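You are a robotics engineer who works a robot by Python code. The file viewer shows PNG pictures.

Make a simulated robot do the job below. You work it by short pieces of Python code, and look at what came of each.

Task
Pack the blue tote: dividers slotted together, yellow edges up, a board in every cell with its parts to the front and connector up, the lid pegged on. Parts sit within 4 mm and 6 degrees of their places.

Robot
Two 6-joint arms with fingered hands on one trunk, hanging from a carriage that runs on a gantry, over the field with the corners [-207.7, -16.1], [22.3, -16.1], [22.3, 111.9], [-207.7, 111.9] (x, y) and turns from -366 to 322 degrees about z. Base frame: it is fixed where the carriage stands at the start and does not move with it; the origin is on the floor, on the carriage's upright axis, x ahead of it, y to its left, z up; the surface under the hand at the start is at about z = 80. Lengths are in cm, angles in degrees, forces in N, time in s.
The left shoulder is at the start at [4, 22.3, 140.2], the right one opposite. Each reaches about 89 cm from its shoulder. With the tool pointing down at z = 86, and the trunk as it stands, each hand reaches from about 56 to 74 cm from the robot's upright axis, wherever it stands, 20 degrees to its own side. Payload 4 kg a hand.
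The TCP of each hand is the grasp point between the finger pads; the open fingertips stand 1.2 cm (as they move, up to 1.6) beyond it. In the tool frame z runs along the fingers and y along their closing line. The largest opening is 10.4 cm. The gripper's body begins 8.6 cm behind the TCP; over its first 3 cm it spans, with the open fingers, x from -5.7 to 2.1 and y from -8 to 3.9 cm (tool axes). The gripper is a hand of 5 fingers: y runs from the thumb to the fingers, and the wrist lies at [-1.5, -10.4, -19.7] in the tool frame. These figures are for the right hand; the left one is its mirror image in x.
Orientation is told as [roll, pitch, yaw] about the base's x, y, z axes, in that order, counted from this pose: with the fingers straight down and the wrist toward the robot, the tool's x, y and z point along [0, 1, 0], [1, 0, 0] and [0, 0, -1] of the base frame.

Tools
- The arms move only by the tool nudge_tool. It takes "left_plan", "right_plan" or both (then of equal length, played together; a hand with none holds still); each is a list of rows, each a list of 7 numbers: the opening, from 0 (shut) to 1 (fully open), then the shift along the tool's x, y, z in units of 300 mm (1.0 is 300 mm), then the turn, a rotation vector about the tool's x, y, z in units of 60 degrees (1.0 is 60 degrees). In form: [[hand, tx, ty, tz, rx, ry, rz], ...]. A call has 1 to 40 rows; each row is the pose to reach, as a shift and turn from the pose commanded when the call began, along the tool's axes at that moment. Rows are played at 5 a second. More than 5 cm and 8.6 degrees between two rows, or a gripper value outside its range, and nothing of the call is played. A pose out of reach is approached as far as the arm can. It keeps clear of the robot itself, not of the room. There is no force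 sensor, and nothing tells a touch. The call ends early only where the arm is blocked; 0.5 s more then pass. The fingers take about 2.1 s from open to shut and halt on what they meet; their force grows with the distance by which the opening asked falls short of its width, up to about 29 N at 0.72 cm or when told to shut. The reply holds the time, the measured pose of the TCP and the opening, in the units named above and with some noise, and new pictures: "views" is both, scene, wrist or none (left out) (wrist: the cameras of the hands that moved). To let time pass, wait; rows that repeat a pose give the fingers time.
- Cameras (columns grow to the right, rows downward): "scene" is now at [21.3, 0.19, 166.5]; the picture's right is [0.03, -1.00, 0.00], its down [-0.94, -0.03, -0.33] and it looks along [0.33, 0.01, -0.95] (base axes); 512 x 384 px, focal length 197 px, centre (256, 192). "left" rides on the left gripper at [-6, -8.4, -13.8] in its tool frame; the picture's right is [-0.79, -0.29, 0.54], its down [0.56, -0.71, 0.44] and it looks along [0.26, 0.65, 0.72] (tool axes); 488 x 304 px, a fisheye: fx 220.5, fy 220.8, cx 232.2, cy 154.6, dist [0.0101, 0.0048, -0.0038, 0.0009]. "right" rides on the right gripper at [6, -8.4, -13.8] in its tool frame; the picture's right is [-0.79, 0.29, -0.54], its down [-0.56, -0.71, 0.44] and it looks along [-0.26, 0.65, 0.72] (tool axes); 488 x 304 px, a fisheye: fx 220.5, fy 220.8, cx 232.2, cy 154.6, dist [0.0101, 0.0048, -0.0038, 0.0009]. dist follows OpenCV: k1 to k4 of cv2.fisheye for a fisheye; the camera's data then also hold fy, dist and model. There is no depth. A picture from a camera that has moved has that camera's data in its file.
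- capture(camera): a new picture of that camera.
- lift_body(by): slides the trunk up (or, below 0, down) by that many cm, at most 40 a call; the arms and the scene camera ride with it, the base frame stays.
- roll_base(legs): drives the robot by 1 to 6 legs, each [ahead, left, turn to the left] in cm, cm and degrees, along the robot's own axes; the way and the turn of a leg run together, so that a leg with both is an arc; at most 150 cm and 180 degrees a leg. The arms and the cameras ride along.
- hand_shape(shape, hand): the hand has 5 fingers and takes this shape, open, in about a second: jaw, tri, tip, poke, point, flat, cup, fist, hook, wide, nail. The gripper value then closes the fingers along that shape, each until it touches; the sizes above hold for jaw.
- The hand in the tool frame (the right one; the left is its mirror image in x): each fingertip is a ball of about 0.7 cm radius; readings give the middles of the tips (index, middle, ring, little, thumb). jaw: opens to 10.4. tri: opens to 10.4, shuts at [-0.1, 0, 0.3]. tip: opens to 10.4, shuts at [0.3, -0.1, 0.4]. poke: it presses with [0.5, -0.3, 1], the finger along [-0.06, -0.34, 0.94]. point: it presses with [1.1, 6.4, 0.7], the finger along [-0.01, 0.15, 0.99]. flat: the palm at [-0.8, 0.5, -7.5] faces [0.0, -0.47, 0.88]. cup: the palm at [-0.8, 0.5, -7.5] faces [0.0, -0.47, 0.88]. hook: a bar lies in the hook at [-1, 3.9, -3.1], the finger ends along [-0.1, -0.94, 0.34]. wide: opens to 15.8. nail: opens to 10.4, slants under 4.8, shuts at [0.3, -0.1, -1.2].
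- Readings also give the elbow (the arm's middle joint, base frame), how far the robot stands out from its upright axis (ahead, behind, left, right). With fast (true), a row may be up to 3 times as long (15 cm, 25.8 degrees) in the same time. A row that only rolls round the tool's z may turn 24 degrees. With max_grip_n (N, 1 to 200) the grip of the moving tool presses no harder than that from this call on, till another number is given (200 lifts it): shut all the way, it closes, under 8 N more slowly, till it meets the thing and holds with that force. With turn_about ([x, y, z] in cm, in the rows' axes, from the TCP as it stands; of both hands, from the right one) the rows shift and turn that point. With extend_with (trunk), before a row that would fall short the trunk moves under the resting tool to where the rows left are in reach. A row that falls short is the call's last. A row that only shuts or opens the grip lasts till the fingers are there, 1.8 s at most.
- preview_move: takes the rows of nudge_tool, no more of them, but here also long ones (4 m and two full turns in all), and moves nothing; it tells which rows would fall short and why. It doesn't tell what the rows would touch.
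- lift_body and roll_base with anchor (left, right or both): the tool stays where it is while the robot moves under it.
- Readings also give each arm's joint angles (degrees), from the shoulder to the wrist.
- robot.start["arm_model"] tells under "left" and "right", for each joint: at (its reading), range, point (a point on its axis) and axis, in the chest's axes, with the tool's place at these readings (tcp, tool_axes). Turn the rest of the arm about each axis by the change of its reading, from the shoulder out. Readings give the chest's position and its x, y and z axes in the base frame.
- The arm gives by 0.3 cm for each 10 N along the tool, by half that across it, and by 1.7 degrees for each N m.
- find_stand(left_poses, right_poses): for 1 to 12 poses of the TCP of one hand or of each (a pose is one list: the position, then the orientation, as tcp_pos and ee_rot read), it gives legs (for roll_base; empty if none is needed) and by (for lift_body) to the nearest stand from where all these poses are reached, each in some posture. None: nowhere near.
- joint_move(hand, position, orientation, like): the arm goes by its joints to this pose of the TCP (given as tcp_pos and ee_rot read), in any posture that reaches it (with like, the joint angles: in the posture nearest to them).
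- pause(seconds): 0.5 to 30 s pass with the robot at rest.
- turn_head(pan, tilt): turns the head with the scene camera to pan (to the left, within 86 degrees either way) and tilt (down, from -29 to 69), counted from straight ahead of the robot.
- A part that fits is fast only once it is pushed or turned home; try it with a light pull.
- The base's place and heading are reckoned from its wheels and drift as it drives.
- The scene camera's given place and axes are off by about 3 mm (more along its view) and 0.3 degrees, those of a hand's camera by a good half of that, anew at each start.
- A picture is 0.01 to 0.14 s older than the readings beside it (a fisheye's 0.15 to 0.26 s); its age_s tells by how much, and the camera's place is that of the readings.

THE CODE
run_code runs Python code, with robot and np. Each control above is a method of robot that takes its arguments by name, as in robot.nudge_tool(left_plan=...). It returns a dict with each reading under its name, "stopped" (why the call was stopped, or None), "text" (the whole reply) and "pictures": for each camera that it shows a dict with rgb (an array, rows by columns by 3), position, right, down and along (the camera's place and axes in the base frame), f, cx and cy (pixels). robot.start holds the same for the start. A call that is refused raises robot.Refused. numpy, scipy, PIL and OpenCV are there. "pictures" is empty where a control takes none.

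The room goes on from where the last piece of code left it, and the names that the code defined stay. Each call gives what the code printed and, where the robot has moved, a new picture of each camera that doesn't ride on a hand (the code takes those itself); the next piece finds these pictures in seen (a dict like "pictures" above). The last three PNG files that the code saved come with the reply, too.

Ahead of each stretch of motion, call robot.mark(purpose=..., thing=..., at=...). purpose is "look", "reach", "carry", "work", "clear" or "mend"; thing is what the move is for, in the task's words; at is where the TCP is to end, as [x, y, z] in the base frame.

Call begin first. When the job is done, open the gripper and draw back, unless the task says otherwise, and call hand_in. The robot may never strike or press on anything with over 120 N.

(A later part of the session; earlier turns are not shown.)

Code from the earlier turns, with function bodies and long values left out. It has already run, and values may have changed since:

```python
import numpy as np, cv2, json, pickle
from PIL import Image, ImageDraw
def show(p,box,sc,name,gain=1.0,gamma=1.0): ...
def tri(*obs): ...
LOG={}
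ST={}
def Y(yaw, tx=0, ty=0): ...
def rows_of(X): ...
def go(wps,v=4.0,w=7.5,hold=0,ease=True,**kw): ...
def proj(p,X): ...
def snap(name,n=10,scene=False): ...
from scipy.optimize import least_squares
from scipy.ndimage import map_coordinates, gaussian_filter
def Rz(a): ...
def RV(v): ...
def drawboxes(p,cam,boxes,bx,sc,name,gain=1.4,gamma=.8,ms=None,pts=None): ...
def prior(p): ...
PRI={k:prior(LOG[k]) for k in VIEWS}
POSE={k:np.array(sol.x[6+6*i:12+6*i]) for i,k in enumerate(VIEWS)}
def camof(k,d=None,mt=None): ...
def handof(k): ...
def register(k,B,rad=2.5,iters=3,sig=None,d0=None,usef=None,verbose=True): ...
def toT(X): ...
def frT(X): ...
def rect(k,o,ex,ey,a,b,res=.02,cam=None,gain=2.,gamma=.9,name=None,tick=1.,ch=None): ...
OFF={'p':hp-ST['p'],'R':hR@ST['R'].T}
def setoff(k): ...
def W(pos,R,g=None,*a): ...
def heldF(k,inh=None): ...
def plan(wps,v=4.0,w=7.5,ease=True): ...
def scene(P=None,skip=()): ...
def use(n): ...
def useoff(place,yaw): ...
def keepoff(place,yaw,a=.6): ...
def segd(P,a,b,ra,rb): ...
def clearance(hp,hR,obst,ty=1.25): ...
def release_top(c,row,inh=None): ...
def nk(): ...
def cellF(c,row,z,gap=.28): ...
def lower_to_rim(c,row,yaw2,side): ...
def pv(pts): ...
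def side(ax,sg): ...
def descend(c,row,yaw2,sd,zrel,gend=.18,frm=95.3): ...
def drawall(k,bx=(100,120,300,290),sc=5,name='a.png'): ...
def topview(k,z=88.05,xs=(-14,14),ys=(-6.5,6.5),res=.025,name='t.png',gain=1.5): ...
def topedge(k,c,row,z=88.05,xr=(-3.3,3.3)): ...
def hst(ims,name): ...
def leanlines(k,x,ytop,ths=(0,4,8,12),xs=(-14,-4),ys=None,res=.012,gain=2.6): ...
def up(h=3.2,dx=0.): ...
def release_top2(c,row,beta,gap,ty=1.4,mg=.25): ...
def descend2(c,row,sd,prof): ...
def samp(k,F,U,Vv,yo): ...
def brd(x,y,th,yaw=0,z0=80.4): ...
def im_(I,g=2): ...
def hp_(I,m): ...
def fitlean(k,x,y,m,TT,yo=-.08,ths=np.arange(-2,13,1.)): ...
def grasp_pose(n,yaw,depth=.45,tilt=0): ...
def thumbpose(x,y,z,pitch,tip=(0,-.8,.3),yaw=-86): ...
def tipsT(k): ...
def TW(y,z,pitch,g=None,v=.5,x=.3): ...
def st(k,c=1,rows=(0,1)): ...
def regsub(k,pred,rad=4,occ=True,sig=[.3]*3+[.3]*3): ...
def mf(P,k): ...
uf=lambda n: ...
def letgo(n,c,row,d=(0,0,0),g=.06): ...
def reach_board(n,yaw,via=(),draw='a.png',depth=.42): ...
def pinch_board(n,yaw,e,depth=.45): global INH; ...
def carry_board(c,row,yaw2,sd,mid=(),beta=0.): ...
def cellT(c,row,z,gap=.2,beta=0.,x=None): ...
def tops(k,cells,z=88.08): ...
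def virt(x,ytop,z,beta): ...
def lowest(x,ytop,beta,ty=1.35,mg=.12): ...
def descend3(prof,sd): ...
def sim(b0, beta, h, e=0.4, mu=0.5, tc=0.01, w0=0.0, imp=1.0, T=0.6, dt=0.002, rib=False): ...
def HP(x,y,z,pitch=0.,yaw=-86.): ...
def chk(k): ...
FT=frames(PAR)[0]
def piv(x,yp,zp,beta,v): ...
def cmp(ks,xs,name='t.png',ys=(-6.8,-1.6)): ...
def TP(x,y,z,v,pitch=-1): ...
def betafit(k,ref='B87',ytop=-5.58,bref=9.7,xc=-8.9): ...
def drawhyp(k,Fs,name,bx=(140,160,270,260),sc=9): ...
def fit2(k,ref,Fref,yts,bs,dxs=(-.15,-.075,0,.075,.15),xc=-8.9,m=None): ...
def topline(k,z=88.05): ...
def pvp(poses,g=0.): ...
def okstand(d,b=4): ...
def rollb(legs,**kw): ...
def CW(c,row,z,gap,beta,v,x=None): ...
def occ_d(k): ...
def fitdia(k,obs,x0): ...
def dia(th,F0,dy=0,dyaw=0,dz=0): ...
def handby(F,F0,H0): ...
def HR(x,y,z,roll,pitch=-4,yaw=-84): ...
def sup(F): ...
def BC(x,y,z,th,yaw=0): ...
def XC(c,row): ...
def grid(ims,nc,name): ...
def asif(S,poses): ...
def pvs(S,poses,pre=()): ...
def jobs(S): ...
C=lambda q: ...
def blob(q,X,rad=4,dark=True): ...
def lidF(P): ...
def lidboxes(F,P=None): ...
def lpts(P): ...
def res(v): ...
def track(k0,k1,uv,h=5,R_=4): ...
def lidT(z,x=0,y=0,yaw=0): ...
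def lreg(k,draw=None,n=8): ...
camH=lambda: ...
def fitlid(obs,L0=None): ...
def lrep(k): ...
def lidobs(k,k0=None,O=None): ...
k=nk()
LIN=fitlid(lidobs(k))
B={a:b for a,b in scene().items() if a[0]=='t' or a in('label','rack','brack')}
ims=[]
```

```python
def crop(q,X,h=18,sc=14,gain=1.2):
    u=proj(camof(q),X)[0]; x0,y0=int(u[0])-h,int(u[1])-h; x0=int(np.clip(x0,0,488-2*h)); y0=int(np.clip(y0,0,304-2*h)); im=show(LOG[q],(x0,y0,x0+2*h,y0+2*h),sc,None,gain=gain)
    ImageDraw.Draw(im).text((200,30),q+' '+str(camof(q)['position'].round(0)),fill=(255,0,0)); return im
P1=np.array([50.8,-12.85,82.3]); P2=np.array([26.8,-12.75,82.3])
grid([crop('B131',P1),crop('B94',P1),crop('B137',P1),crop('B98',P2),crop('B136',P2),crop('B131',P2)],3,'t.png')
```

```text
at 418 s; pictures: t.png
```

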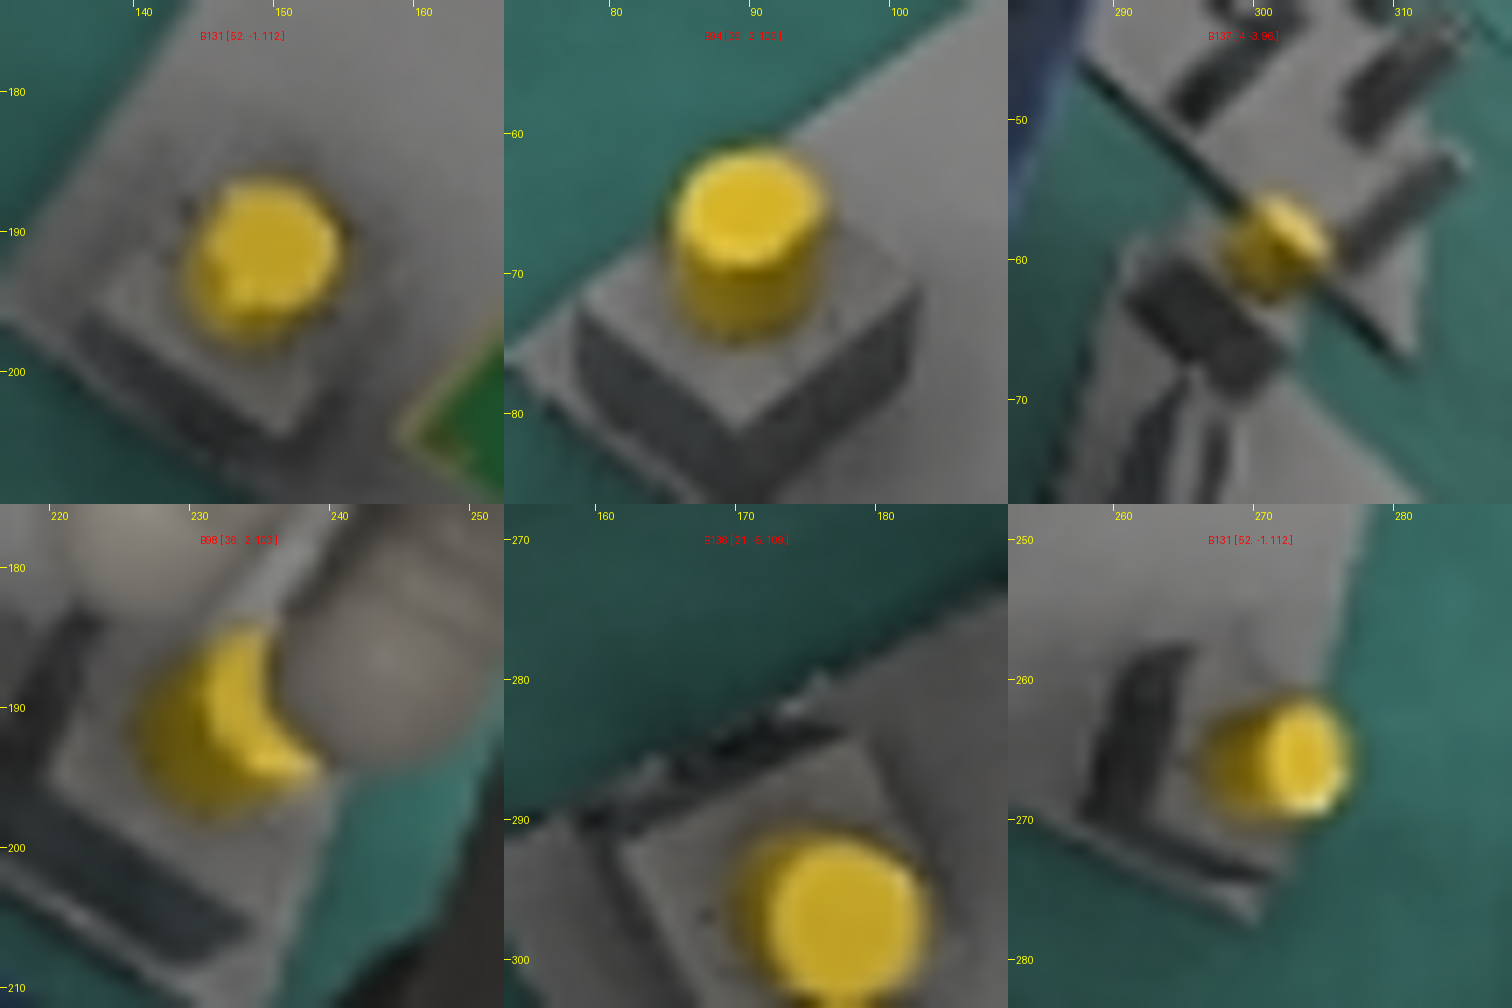

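```python
from scipy.spatial import ConvexHull
def yel(q):
    a=LOG[q]['fl']; return (np.minimum(a[...,0],a[...,1])-a[...,2])/(a.sum(2)/3+25)
def cylpts(c,ax,r,h,n=40):
    ax=np.array(ax,float)/np.linalg.norm(ax); u=np.cross(ax,[1,0,0]); u/=np.linalg.norm(u); v=np.cross(ax,u); t=np.arange(n)*2*np.pi/n
    ring=r*(np.cos(t)[:,None]*u+np.sin(t)[:,None]*v); return np.vstack([c+ring,c-ax*h+ring])
def outline(q,X,thr=.45,Rm=13):
    m=yel(q); u=proj(camof(q),X)[0]; pts=[]
    for t in np.arange(36)*np.pi/18:
        rr=np.arange(0,Rm,.1); P=u+rr[:,None]*[np.cos(t),np.sin(t)]; v=map_coordinates(m,[P[:,1],P[:,0]],order=1,mode='nearest')
        th=.5*np.percentile(v[:25],50); j=np.argmax(v<th)
        if j>5 and P[j,1]<302: pts.append(P[j])
    return np.array(pts)
def hullres(U,pts):
    E=ConvexHull(U).equations; return (pts@E[:,:2].T+E[:,2]).max(1)
def visible(q,X):
    if q not in POSE: return False
    u=proj(camof(q),X)[0]
    if not(12<u[0]<470 and 12<u[1]<292): return False
    return yel(q)[int(round(u[1])),int(round(u[0]))]>.6
PEG={}
for nm,X in(('p1',P1),('p2',P2)):
    qs=[q for q in LOG if q[0] in 'B' and q[-1]!='s' and visible(q,X)]; 
    O={q:outline(q,X) for q in qs}; O={q:o for q,o in O.items() if len(o)>=30}
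    def res(v,O): return np.concatenate([hullres(proj(camof(q),cylpts(v[:3],[0,0,1],v[3],v[4])),o) for q,o in O.items()])
    s=least_squares(res,[X[0],X[1],82.9,.6,1.],args=(O,),loss='cauchy',f_scale=.5)
    good={q:o for q,o in O.items() if np.sqrt(np.mean(res(s.x,{q:o})**2))<.8}
    s=least_squares(res,s.x,args=(good,),loss='cauchy',f_scale=.5); PEG[nm]=s.x
    print(nm,s.x,len(O),list(good),np.sqrt(np.mean(s.fun**2)))
print(tri((camof('B131'),150.3,204.5),(camof('B94'),89.3,81.3)),tri((camof('B131'),137.3,195.3),(camof('B94'),78,72)))
```

```text
p1 [ 50.9  -12.69  83.11   0.67   1.06] 75 ['B0', 'B3', 'B4', 'B5', 'B6', 'B7', 'B13', 'B14', 'B18', 'B19', 'B20', 'B23', 'B28', 'B29', 'B44', 'B48', 'B50', 'B51', 'B52', 'B55', 'B56', 'B57', 'B58', 'B59', 'B60', 'B62', 'B63', 'B64', 'B65', 'B66', 'B67', 'B68', 'B69', 'B70', 'B71', 'B72', 'B73', 'B74', 'B75', 'B76', 'B77', 'B78', 'B79', 'B80', 'B81', 'B82', 'B83', 'B84', 'B85', 'B86', 'B87', 'B88', 'B89', 'B90', 'B91', 'B92', 'B93', 'B94', 'B95', 'B96', 'B97', 'B98', 'B108', 'B111', 'B112', 'B119', 'B120', 'B131', 'B137', 'B138'] 0.3261688819475403
p2 [ 27.22 -12.75  83.1    0.68   1.03] 17 ['B17', 'B48', 'B51', 'B52', 'B54', 'B55', 'B56', 'B57', 'B58', 'B59', 'B60', 'B112', 'B131', 'B132', 'B133'] 0.3251826852089016
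(array([ 49.78, -11.57,  81.86]), [0.02, 0.02]) (array([ 52.02, -11.55,  81.95]), [0.03, 0.03])
at 418 s; pictures: none, as the robot has not moved
```

```python
LIDT=(frT([.03,.03,88.92]),FT[1]@Rz(-.25))
robot.mark(purpose='clear',thing='lid',at=list(map(float,ST['p']+[0,0,3.5])))
r=go([(ST['p']+[0,0,.25],ST['R'],None)],hold=0)
r=go([(ST['p'],ST['R'],.22)],hold=0)
p0=ST['p'].copy(); R_=ST['R'].copy()
OFF['p']=np.array([0,-.25,-.08]); OFF['R']=RV([-.3,-.35,.1])
def pegpose(X,z,yaw=0): R=Y(yaw); return np.array([X[0],X[1],z])-R@[-.17,.1,0],R
gp,gR=pegpose(PEG['p1'],83.1)
robot.mark(purpose='reach',thing='peg',at=list(map(float,gp)))
wps=[(p0+[0,0,2.6],R_,None,1.6),(np.array([43,-5,94.3]),Y(-62),None,3),W(gp+[-1,0,8.5],Y(-14),None,3),W(gp+[0,0,4],gR,None,2.5),W(gp+[0,0,1.7],gR,None,1.3)]
rr=robot.preview_move(right_plan=rows_of(plan(wps+[W(gp,gR)]))); print(rr['text'][:100]); assert rr['text'].startswith('every')
r=go(wps,hold=2); assert not r['stopped']
def preg(k,n=8,sig=None):
    p=snap(k,n=n); PRI[k]=prior(p); POSE[k]=np.zeros(6); B={a:b for a,b in scene().items() if a[0] in 't' or a in('rack','brack','label','floor')}
    B.update(lidboxes(LIDT))
    register(k,B,usef=lambda n: True if n[:2] in('lp','lt','ls','lo') else False if n in('lh','label') else use(n),rad=3,sig=sig or [.15]*3+[.2]*3); setoff(k); return B
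k=nk(); B=preg(k)
drawboxes(LOG[k],camof(k),B,(0,0,380,304),3,'a.png',gain=1.4,pts=cylpts(PEG['p1'][:3],[0,0,1],.67,1.06,n=12))
```

```text
t 418.4 rows 1 stopped None | at [39.22 -0.22 90.13] [ -0.28  -1.59 -88.04] err [ 0.17 -0.3  -0.22] [-0.49 -0.49  0.12] gap 0.68 chest 150.09
t 419.9 rows 1 stopped None | at [39.14 -0.22 90.22] [ -0.29  -1.54 -88.22] err [ 0.09 -0.3  -0.13] [-0.44 -0.48 -0.05] gap 2.14 chest 150.1
every row is in reach
right fingertips at the last pose, as now bent (base frame): [[52.7, -11.8, 82
t 424.3 rows 21 stopped None | at [ 50.72 -12.46  84.72] [ 0.1  -0.2  -0.37] err [-0.08 -0.19 -0.16] [-0.2  -0.55 -0.27] gap 2.2 chest 150.1
B144 n 193 med 0.14 hand [ 50.83 -12.44  84.72] [-0.11 -0.22 -0.35] | minus cmd [ 0.02 -0.17 -0.16] [-0.41 -0.57 -0.25]
at 424 s; pictures: scene, a.png
```

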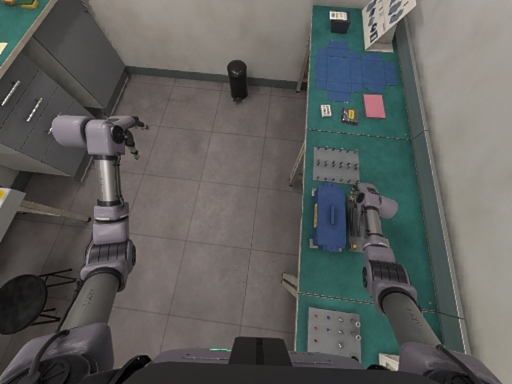

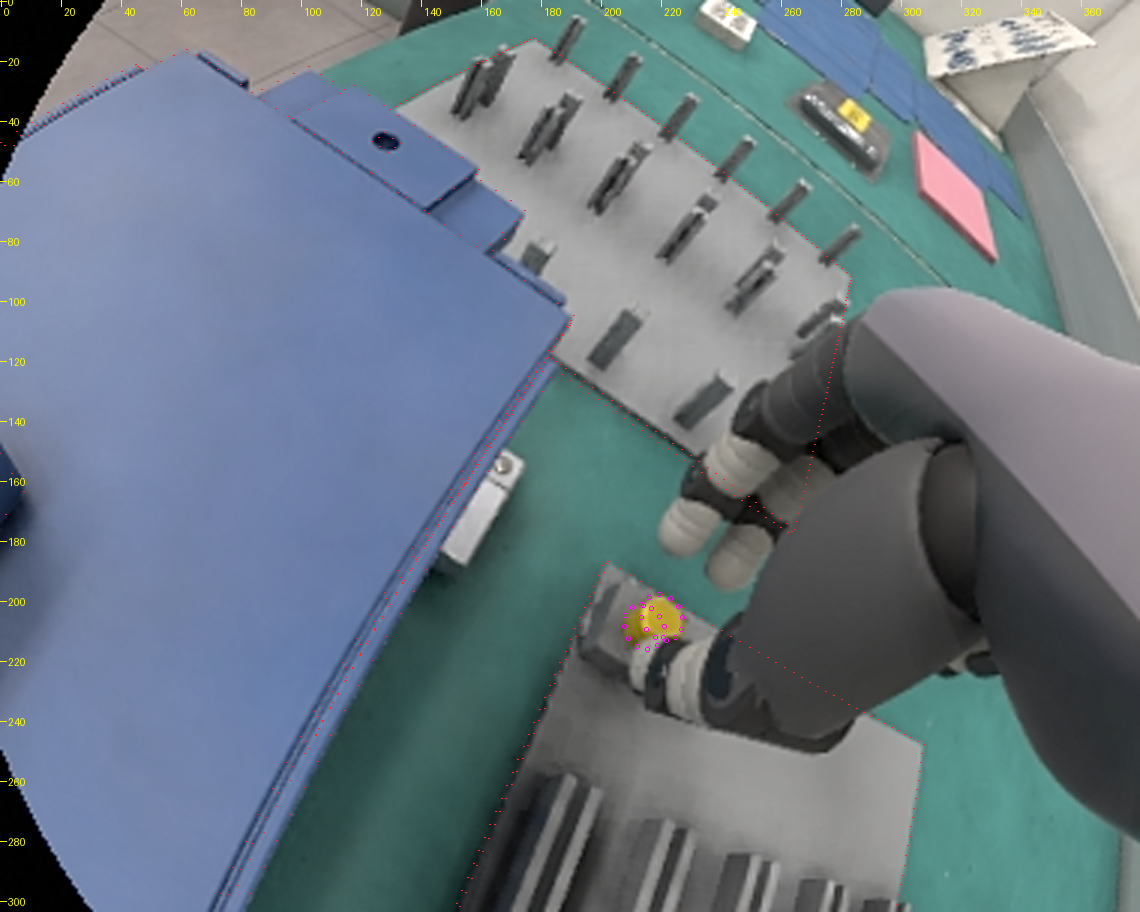

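```python
OFF['p']=np.array([.02,-.2,-.12])
r=go([W(gp,gR,None,.9)],hold=2)
k=nk(); B=preg(k); hp,hR=handof(k); print('peg top in hand',hR.T@(PEG['p1'][:3]-hp))
KP0=k
drawboxes(LOG[k],camof(k),{},(190,160,260,240),12,'a.png',gain=1.4,pts=cylpts(PEG['p1'][:3],[0,0,1],.67,1.06,n=20))
```

```text
t 425.4 rows 5 stopped None | at [ 50.76 -12.43  83.14] [-0.05  0.29  0.12] err [-0.02 -0.11 -0.08] [-0.46 -0.28 -0.13] gap 2.2 chest 150.1
B145 n 179 med 0.13 hand [ 50.78 -12.38  83.12] [-0.08  0.28  0.09] | minus cmd [-0.   -0.06 -0.1 ] [-0.49 -0.29 -0.16]
peg top in hand [-0.31  0.12  0.01]
at 425 s; pictures: scene, a.png
```

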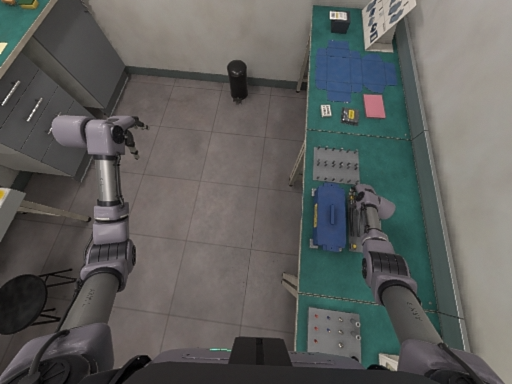

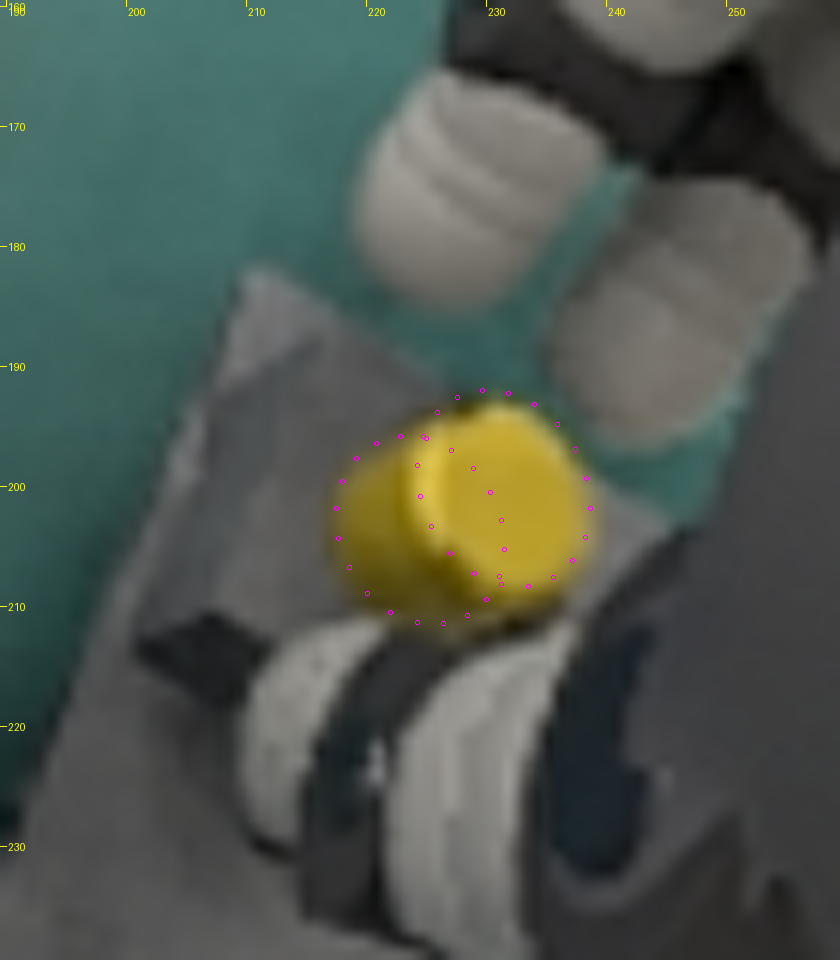

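```python
r=go([(ST['p']+[0,-.2,-.08],ST['R'],None)],hold=0)
r=go([(ST['p'],ST['R'],0.0)],hold=2,max_grip_n=12)
k=nk(); B=preg(k); hp,hR=handof(k); print('peg top in hand',hR.T@(PEG['p1'][:3]-hp),LOG[k]['tips'][[0,1,4]])
KP1=k
drawboxes(LOG[k],camof(k),{},(190,160,260,240),12,'a.png',gain=1.4,pts=cylpts(PEG['p1'][:3],[0,0,1],.67,1.06,n=20))
```

```text
t 426.0 rows 1 stopped None | at [ 50.85 -12.57  83.04] [0.01 0.43 0.08] err [ 0.06 -0.05 -0.1 ] [-0.4  -0.15 -0.17] gap 2.2 chest 150.1
t 427.5 rows 3 stopped None | at [ 50.85 -12.57  83.07] [0.04 0.41 0.09] err [ 0.07 -0.05 -0.07] [-0.37 -0.16 -0.17] gap 0.3 chest 150.1
B146 n 183 med 0.16 hand [ 50.87 -12.66  83.08] [-0.09  0.26  0.11] | minus cmd [ 0.09 -0.14 -0.06] [-0.5  -0.31 -0.14]
peg top in hand [-0.03  0.03 -0.03] [[ 0.57  0.91  0.49]
 [-1.04  0.66  0.36]
 [ 0.03 -1.33  0.29]]
at 427 s; pictures: scene, a.png
```

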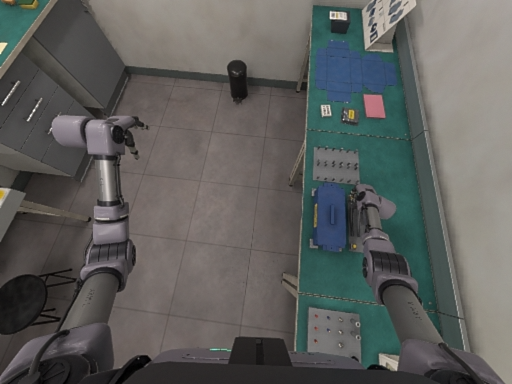

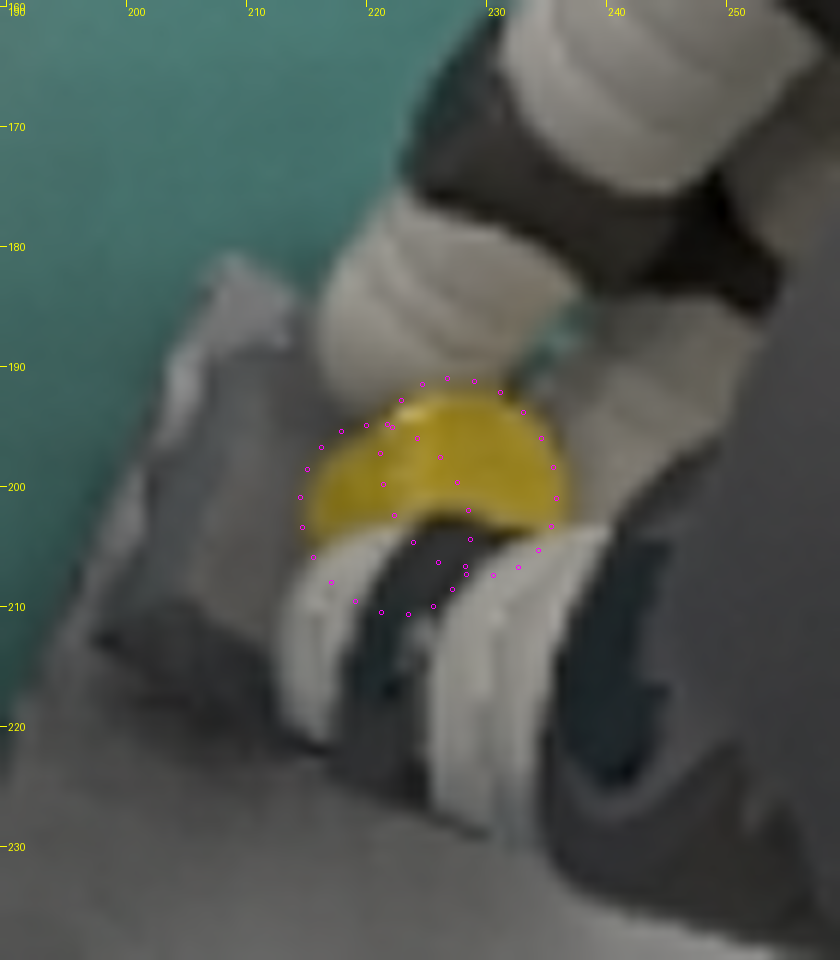

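```python
HOLE={1:frT([14.63,-.03,88.96]),2:frT([-14.62,.09,88.96])}
PIN=np.array([-.1,0.,-.03])
def over(h,z,R): return np.array([h[0],h[1],z])-R@PIN
p0=ST['p'].copy(); R_=ST['R'].copy(); OFF['p']=np.array([.03,-.2,-.08]); OFF['R']=RV([-.4,-.3,-.1])
tp=over(HOLE[1],92.5,Y(0))
robot.mark(purpose='carry',thing='peg',at=list(map(float,tp-[0,0,2.4])))
wps=[(p0+[0,0,1.],R_,None,.6),(p0+[0,0,2.4],R_,None,1.2),(p0+[.3,1.2,9.],R_,None,3),W(tp+[-.5,-3.5,1.6],Y(0),None,3),W(tp+[0,0,.6],Y(0),None,1.6),W(tp,Y(0),None,.8)]
rr=robot.preview_move(right_plan=rows_of(plan(wps))); print(rr['text'][:100]); assert rr['text'].startswith('every')
r=go(wps,hold=2); assert not r['stopped']
k=nk(); B=preg(k); hp,hR=handof(k); print(toT(hp),LOG[k]['tips'][[0,1,4]])
drawboxes(LOG[k],camof(k),B,(150,150,270,270),10,'a.png',gain=1.6,pts=[hp+hR@(PIN+[0,0,z]) for z in(0,1.2,2.,2.5,3)]+[HOLE[1]])
```

```text
every row is in reach
right fingertips at the last pose, as now bent (base frame): [[54.5, 0.6, 91.9
t 430.4 rows 14 stopped None | at [53.57 -0.01 92.52] [-0.15 -0.22  0.01] err [-0.04 -0.12 -0.03] [-0.55 -0.52 -0.1 ] gap 0.21 chest 150.1
B147 n 140 med 0.09 hand [53.68 -0.12 92.46] [ 0.09 -0.24  0.13] | minus cmd [ 0.07 -0.23 -0.09] [-0.31 -0.54  0.03]
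[14.67  0.04 92.46] [[ 0.57  0.91  0.49]
 [-1.04  0.66  0.36]
 [-0.01 -1.15  0.28]]
at 430 s; pictures: scene, a.png
```

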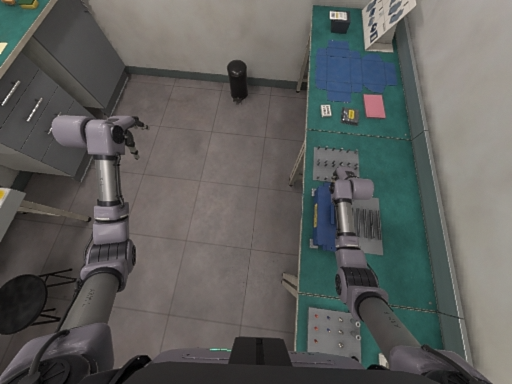

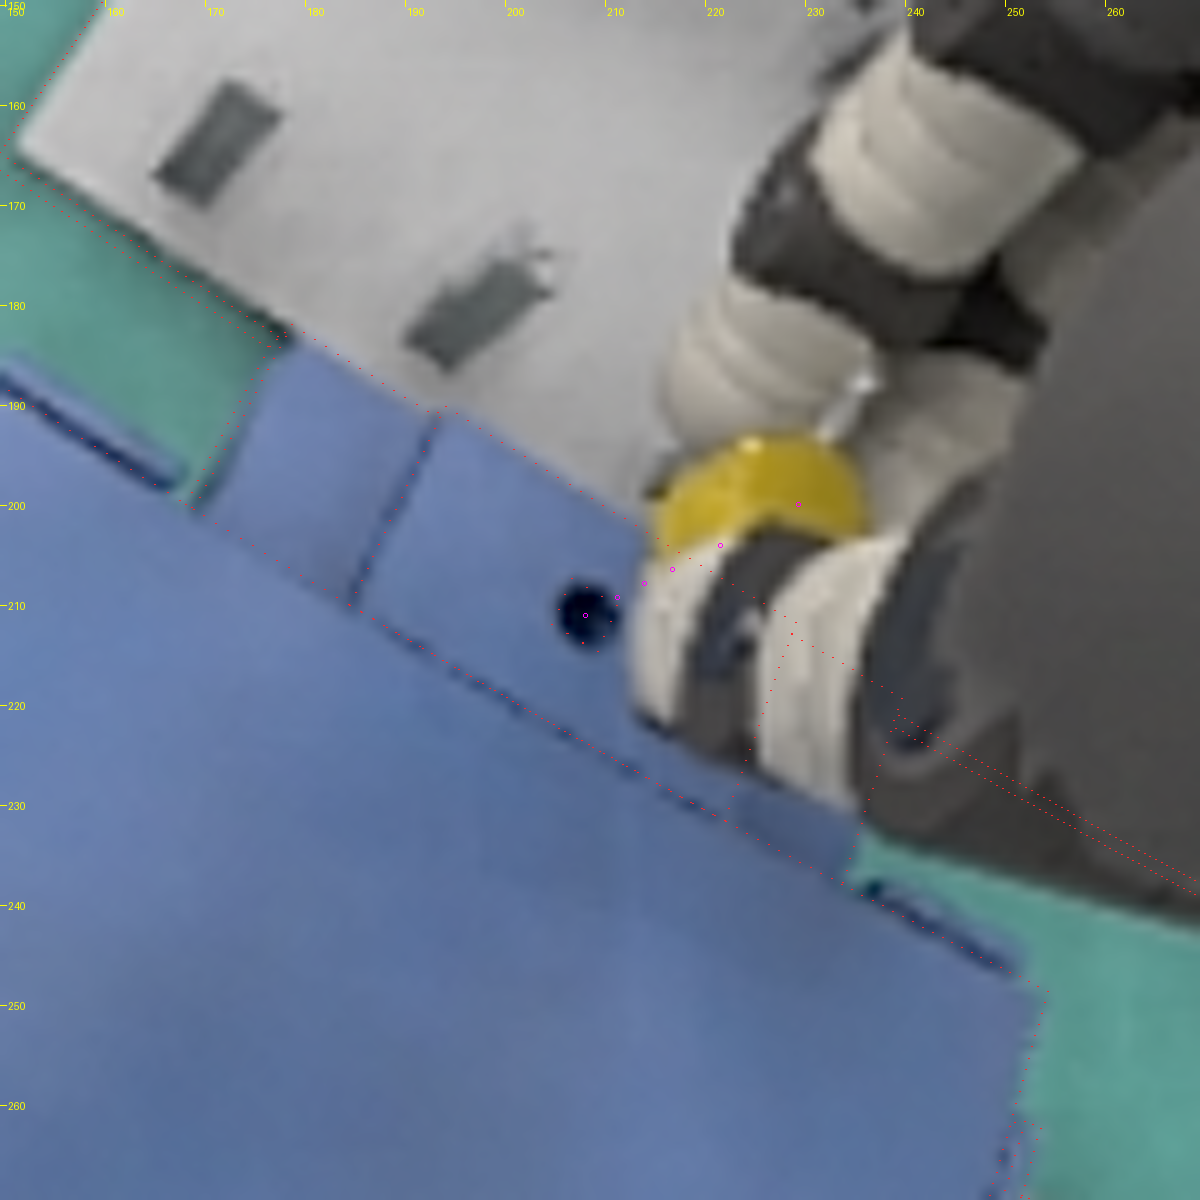

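```python
def pegoutline(q,c,angs,thr=.5):
    a=LOG[q]['fl']; m=np.minimum(a[...,0],a[...,1])-a[...,2]; pts=[]
    m=m/(a[...,0]+15)
    for t in np.radians(angs):
        rr=np.arange(0,14,.1); P=np.array(c)+rr[:,None]*[np.cos(t),-np.sin(t)]; v=map_coordinates(m,[P[:,1],P[:,0]],order=1,mode='nearest')
        hi=np.median(v[:20]); j=np.argmax(v<.55*hi); 
        if j>8: pts.append(P[j])
    return np.array(pts)
def pegfit(q,pts,r,h,z0,sig_t=6.,free=False):
    cam=camH()
    def geo(v): return cylpts(np.array([v[0],v[1],z0]),RV([v[2],v[3],0])@[0,0,-1.],r+(v[4] if free else 0),h+(v[5] if free else 0))
    def res(v): return np.r_[hullres(proj(cam,geo(v)),pts)/.25,v[2:4]/(.1 if free else sig_t),v[4:]/.3]
    s=least_squares(res,np.zeros(6 if free else 4),loss='soft_l1'); cov=np.linalg.inv(s.jac.T@s.jac)
    ax=RV([s.x[2],s.x[3],0])@[0,0,1.]; top=np.array([s.x[0],s.x[1],z0])
    print(q,s.x,'+-',np.sqrt(np.diag(cov)),'rms',np.sqrt(np.mean(s.fun**2)).round(2),'grip',top+ax*.4,'tip',top+ax*2.3); return s.x,geo(s.x)
o0=pegoutline(KP0,(227,202),range(-20,230,8)); x0,G0=pegfit(KP0,o0,.65,1.1,.01,free=True)
rP,hP=.65+x0[4],1.1+x0[5]
for q in (KP1,k):
    o=np.vstack([pegoutline(q,(228,199),range(-15,125,8)),pegoutline(q,(220,201),range(90,195,8))]); x,G=pegfit(q,o,rP,hP,-.03)
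    im=show(LOG[q],(205,180,245,215),16,None,gain=1.6); d=ImageDraw.Draw(im)
    for u in (proj(camH(),G)-[205,180]+.5)*16: d.ellipse([u[0]-1,u[1]-1,u[0]+1,u[1]+1],fill=(255,0,0))
    for u in (o-[205,180]+.5)*16: d.ellipse([u[0]-2,u[1]-2,u[0]+2,u[1]+2],fill=(0,255,255))
    ims.append(im)
grid(ims[-2:],2,'t.png')
```

```text
B145 [-0.33  0.06  0.   -0.01  0.04  0.  ] +- [0.01 0.02 0.1  0.1  0.01 0.04] rms 0.39 grip [-0.33  0.06  0.41] tip [-0.33  0.06  2.31]
B146 [-0.13  0.05  0.66  0.47] +- [0.02 0.03 2.91 1.97] rms 0.71 grip [-0.13  0.05  0.37] tip [-0.11  0.03  2.27]
B147 [-0.1  -0.12 -5.89 -1.86] +- [0.02 0.02 2.69 1.9 ] rms 1.01 grip [-0.11 -0.08  0.37] tip [-0.17  0.12  2.26]
at 430 s; pictures: t.png
```

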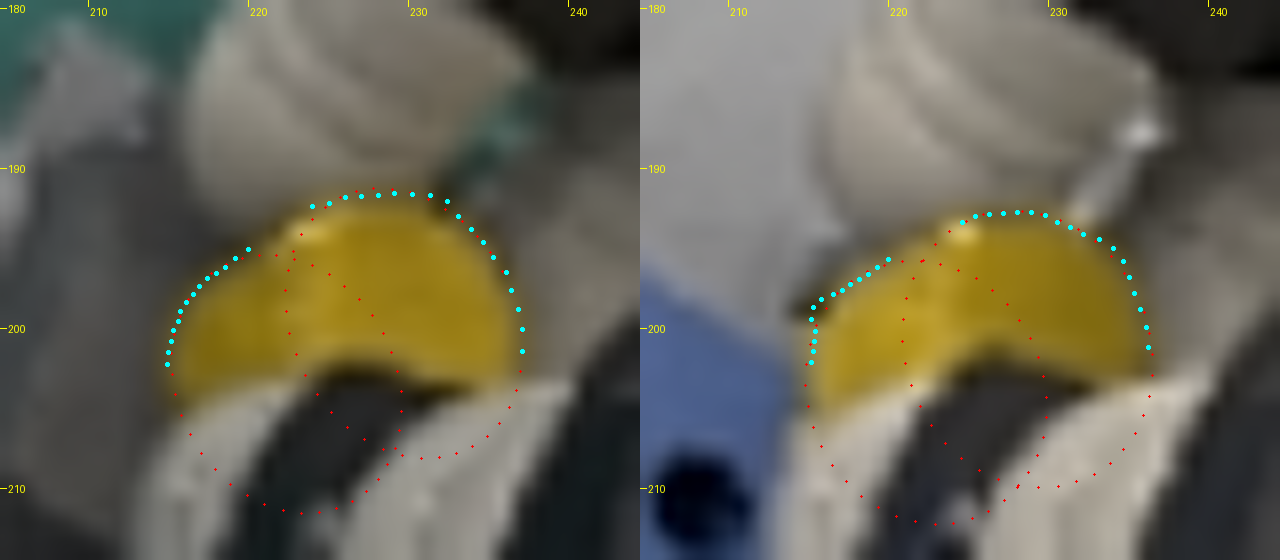

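```python
KP2=k; PIN=np.array([-.13,0,-.03])
def prep(k):
    hp,hR=handof(k); tip_=hp+hR@(PIN+[0,0,2.3]); print('hand',toT(hp),'tip - hole',tip_-HOLE[HN],'tips',LOG[k]['tips'][[0,1,4]].tolist())
    print('peg px shift',[np.round(track(KP2,k,uv,h=4,R_=3)[0]-uv,2).tolist() for uv in((230,195),(224,201),(235,201))])
HN=1
r=go([(ST['p']+[-.02,0,-1.15],ST['R'],None,.45)],hold=2,ease=False)
k=nk(); B=preg(k); prep(k)
drawboxes(LOG[k],camof(k),B,(170,160,270,260),10,'a.png',gain=1.6,pts=[HOLE[HN]])
```

```text
t 431.5 rows 5 stopped None | at [53.56 -0.01 91.23] [ 0.02 -0.16  0.06] err [-0.03 -0.12 -0.17] [-0.38 -0.46 -0.04] gap 0.21 chest 150.1
B148 n 142 med 0.09 hand [53.62 -0.15 91.23] [ 0.11 -0.17  0.15] | minus cmd [ 0.03 -0.27 -0.17] [-0.29 -0.47  0.05]
hand [14.61  0.   91.23] tip - hole [-0.02 -0.09  0.  ] tips [[0.57, 0.91, 0.49], [-1.04, 0.66, 0.36], [-0.01, -1.15, 0.28]]
peg px shift [[1.0, -0.5], [0.0, 0.0], [0.0, 0.0]]
at 432 s; pictures: scene, a.png
```

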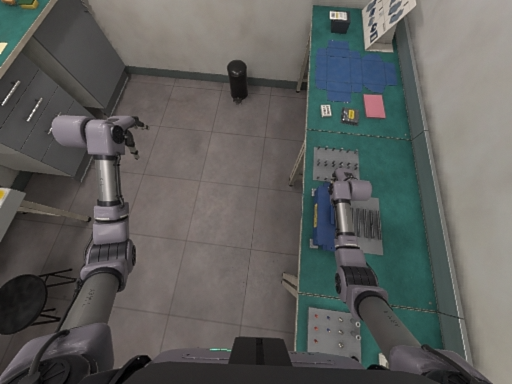

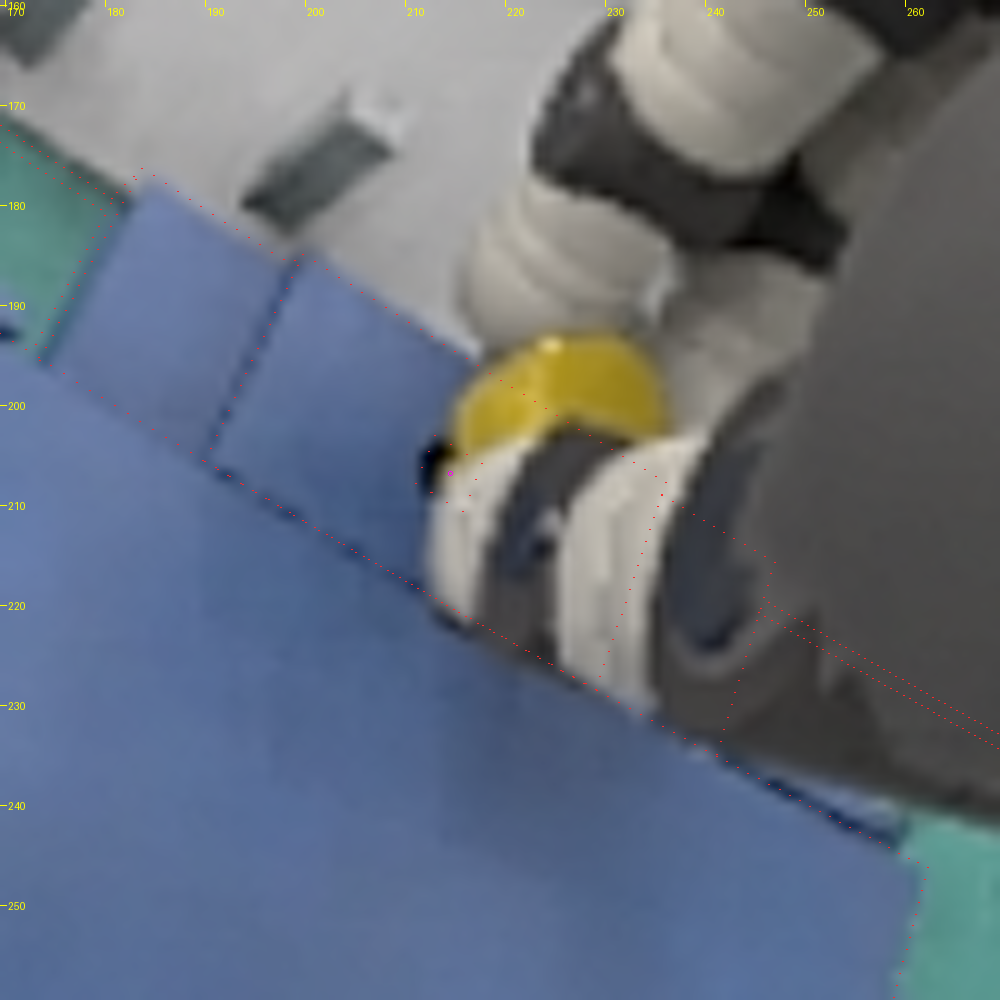

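```python
robot.mark(purpose='work',thing='peg',at=list(map(float,ST['p']+[0,0,-1.2])))
r=go([(ST['p']+[.02,.09,-.1],ST['R'],None,.14),(ST['p']+[.02,.09,-.6],ST['R'],None,.25)],hold=2,ease=False)
k=nk(); B=preg(k); prep(k)
drawboxes(LOG[k],camof(k),B,(170,160,270,260),10,'a.png',gain=1.6,pts=[HOLE[HN]])
```

```text
t 432.8 rows 5 stopped None | at [53.64  0.09 90.85] [-0.02 -0.22  0.11] err [ 0.03 -0.12  0.05] [-0.42 -0.52  0.01] gap 0.23 chest 150.1
B149 n 138 med 0.10 hand [53.72 -0.06 90.76] [ 0.11 -0.29  0.14] | minus cmd [ 0.11 -0.27 -0.04] [-0.29 -0.59  0.04]
hand [14.7   0.09 90.76] tip - hole [ 0.09 -0.   -0.47] tips [[0.57, 0.91, 0.49], [-1.04, 0.66, 0.36], [-0.09, -1.15, 0.34]]
peg px shift [[-1.88, -1.25], [1.0, 0.5], [0.75, 0.62]]
at 433 s; pictures: scene, a.png
```

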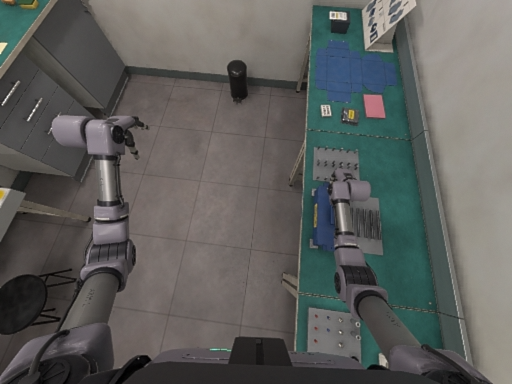

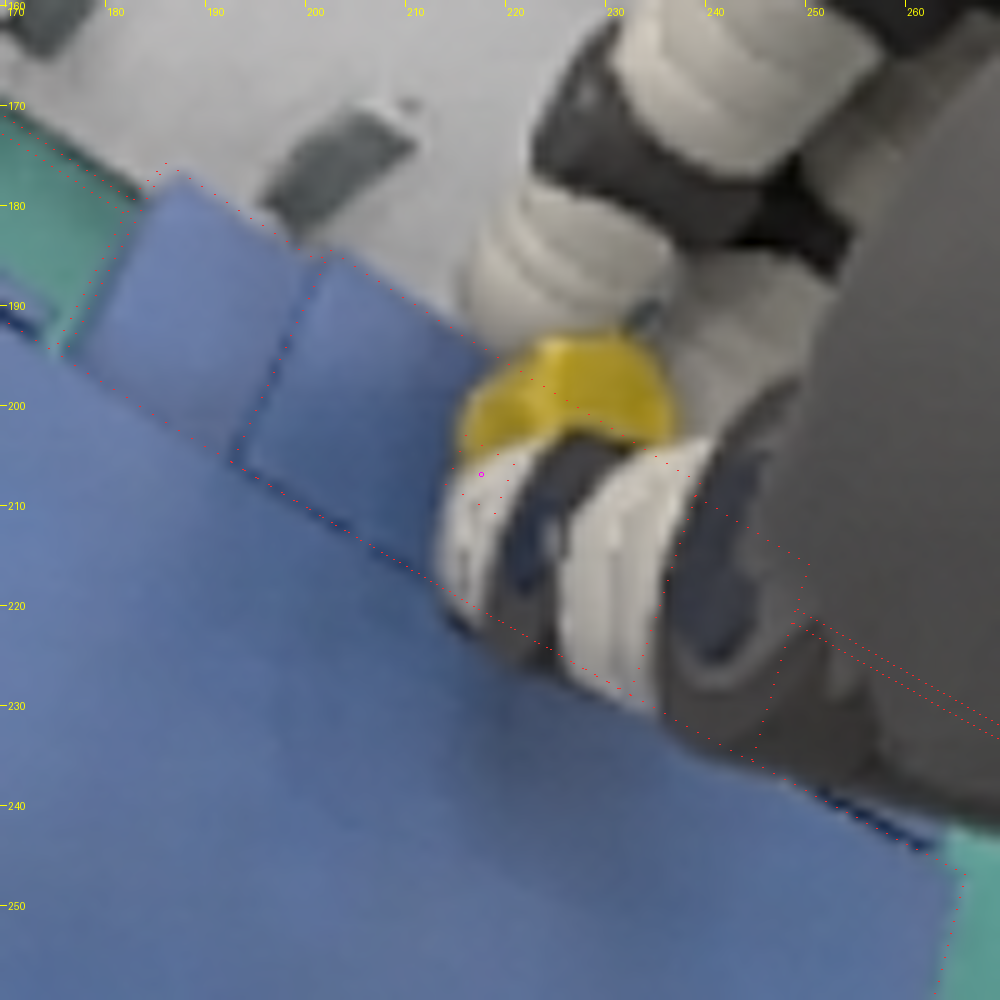

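```python
r=go([(ST['p']+[-.05,-.08,-.4],ST['R'],None,.2)],hold=2,ease=False)
k=nk(); B=preg(k); prep(k)
drawboxes(LOG[k],camof(k),B,(170,160,270,260),10,'a.png',gain=1.6,pts=[HOLE[HN]])
```

```text
t 433.7 rows 4 stopped None | at [53.6  -0.08 90.56] [-0.04 -0.26  0.13] err [ 0.03 -0.21  0.16] [-0.44 -0.56  0.03] gap 0.28 chest 150.11
B150 n 136 med 0.08 hand [53.73 -0.14 90.5 ] [ 0.14 -0.33  0.15] | minus cmd [ 0.17 -0.27  0.1 ] [-0.26 -0.63  0.05]
hand [14.72  0.01 90.5 ] tip - hole [ 0.1  -0.08 -0.73] tips [[0.65, 0.78, 0.45], [-1.04, 0.66, 0.36], [-0.09, -1.15, 0.34]]
peg px shift [[-0.88, -2.5], [0.88, 0.62], [0.88, 0.38]]
at 434 s; pictures: scene, a.png
```

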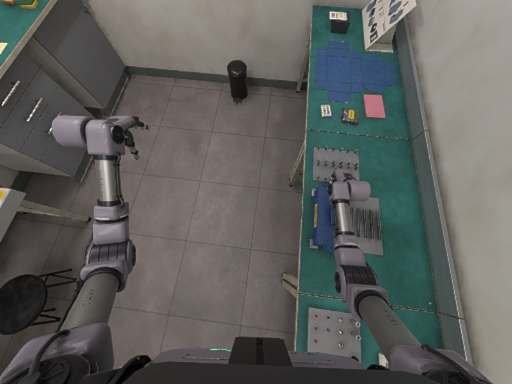

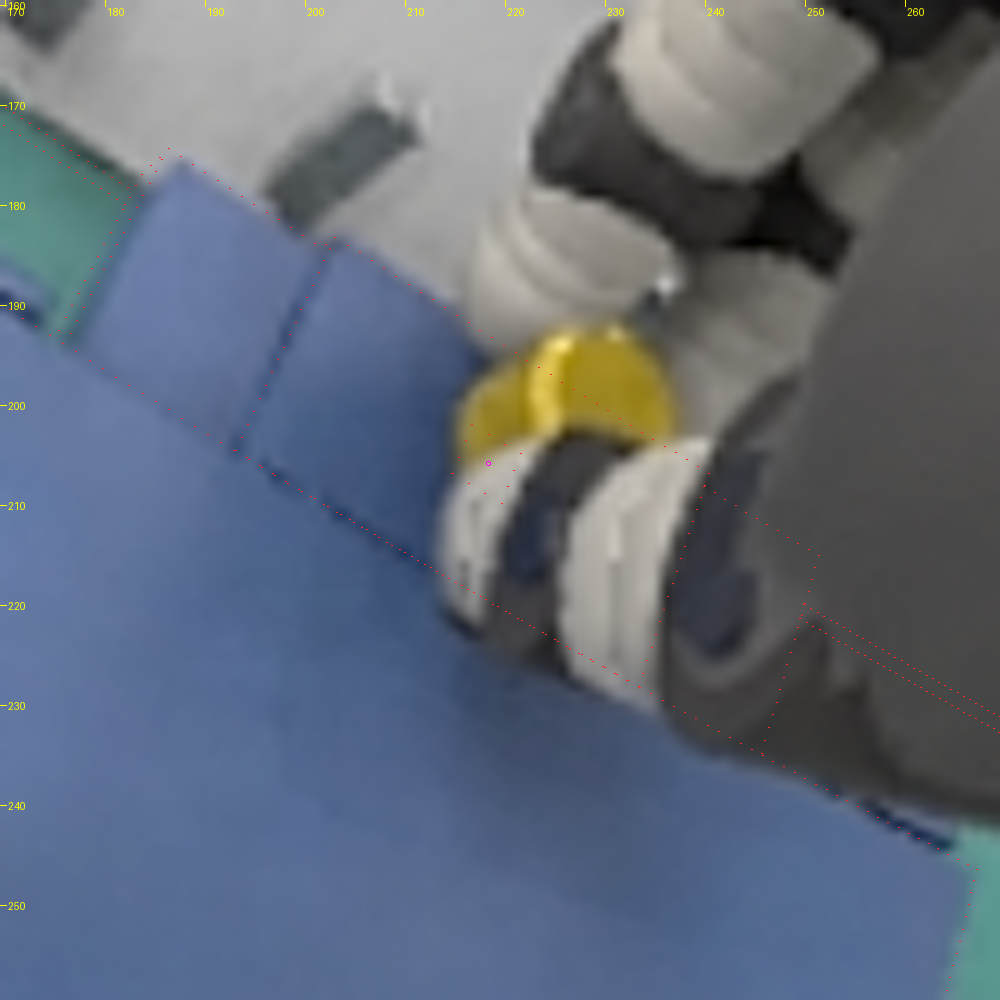

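```python
r=go([(ST['p']+[-.2,.05,0],ST['R'],None,.12)],hold=2,ease=False)
k=nk(); B=preg(k); prep(k)
grid([show(LOG[q],(205,180,245,215),14,None,gain=1.6) for q in (KP1,KP2,'B148','B149','B150',k)],3,'t.png')
```

```text
t 434.6 rows 4 stopped None | at [53.53 -0.04 90.6 ] [-0.23 -0.35  0.12] err [ 0.17 -0.21  0.2 ] [-0.63 -0.65  0.02] gap 0.28 chest 150.1
B151 n 136 med 0.10 hand [53.62 -0.09 90.5 ] [ 0.06 -0.48  0.14] | minus cmd [ 0.26 -0.26  0.1 ] [-0.34 -0.78  0.04]
hand [14.61  0.07 90.5 ] tip - hole [ 0.   -0.03 -0.73] tips [[0.65, 0.78, 0.45], [-1.04, 0.66, 0.36], [-0.09, -1.15, 0.34]]
peg px shift [[-1.38, -2.0], [1.0, 0.62], [1.0, 0.38]]
at 435 s; pictures: scene, t.png
```

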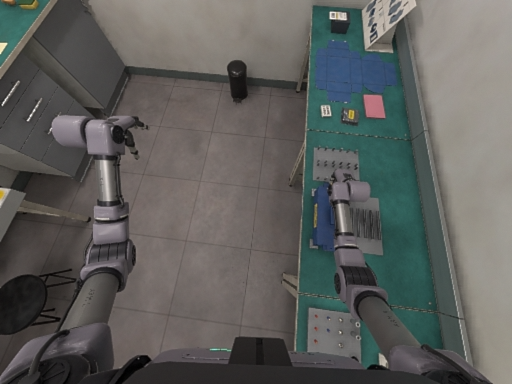

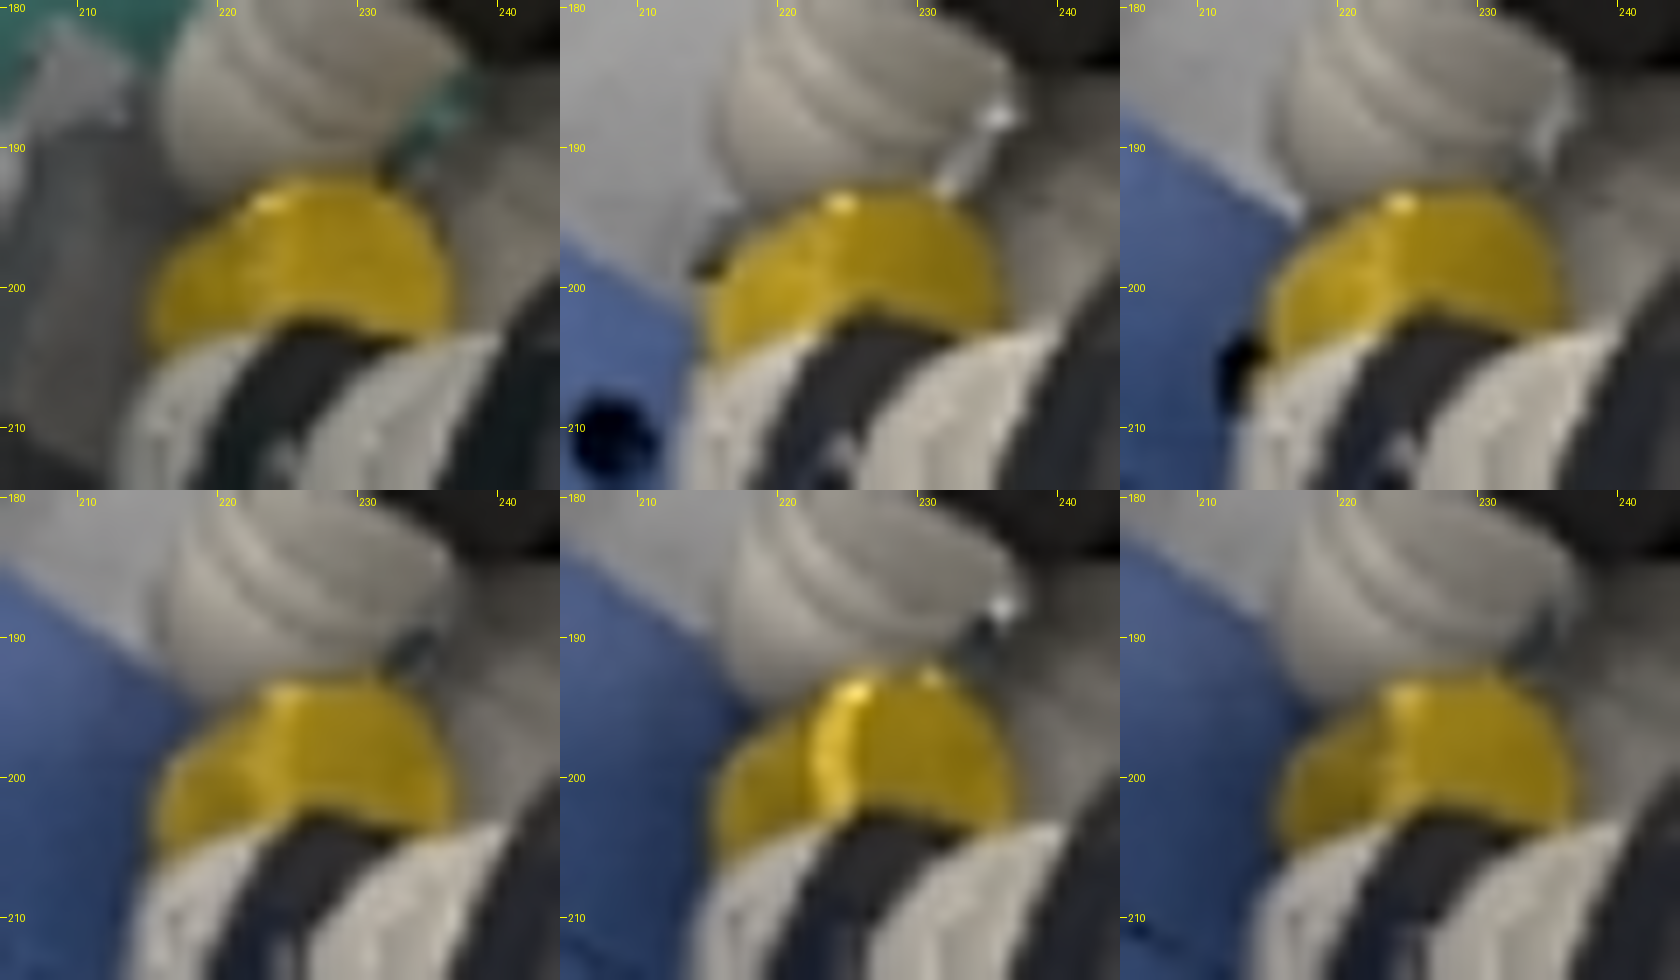

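```python
r=go([(ST['p']+[0,0,-.5],ST['R'],0.0,.25)],hold=2,ease=False,max_grip_n=22)
k=nk(); B=preg(k); prep(k)
grid([show(LOG[q],(205,180,245,215),14,None,gain=1.6) for q in ('B151',k)],2,'t.png')
```

```text
t 435.5 rows 4 stopped None | at [53.6  -0.05 90.38] [-0.04 -0.54 -0.  ] err [ 0.24 -0.23  0.48] [-0.44 -0.84 -0.11] gap 0.2 chest 150.11
B152 n 140 med 0.10 hand [53.68 -0.15 90.29] [ 0.13 -0.66  0.14] | minus cmd [ 0.32 -0.33  0.39] [-0.27 -0.96  0.04]
hand [14.67 -0.   90.29] tip - hole [ 0.07 -0.1  -0.94] tips [[0.56, 0.8, 0.38], [-1.04, 0.66, 0.36], [0.03, -1.14, 0.26]]
peg px shift [[0.0, -2.75], [1.0, -0.62], [1.38, -1.0]]
at 436 s; pictures: scene, t.png
```

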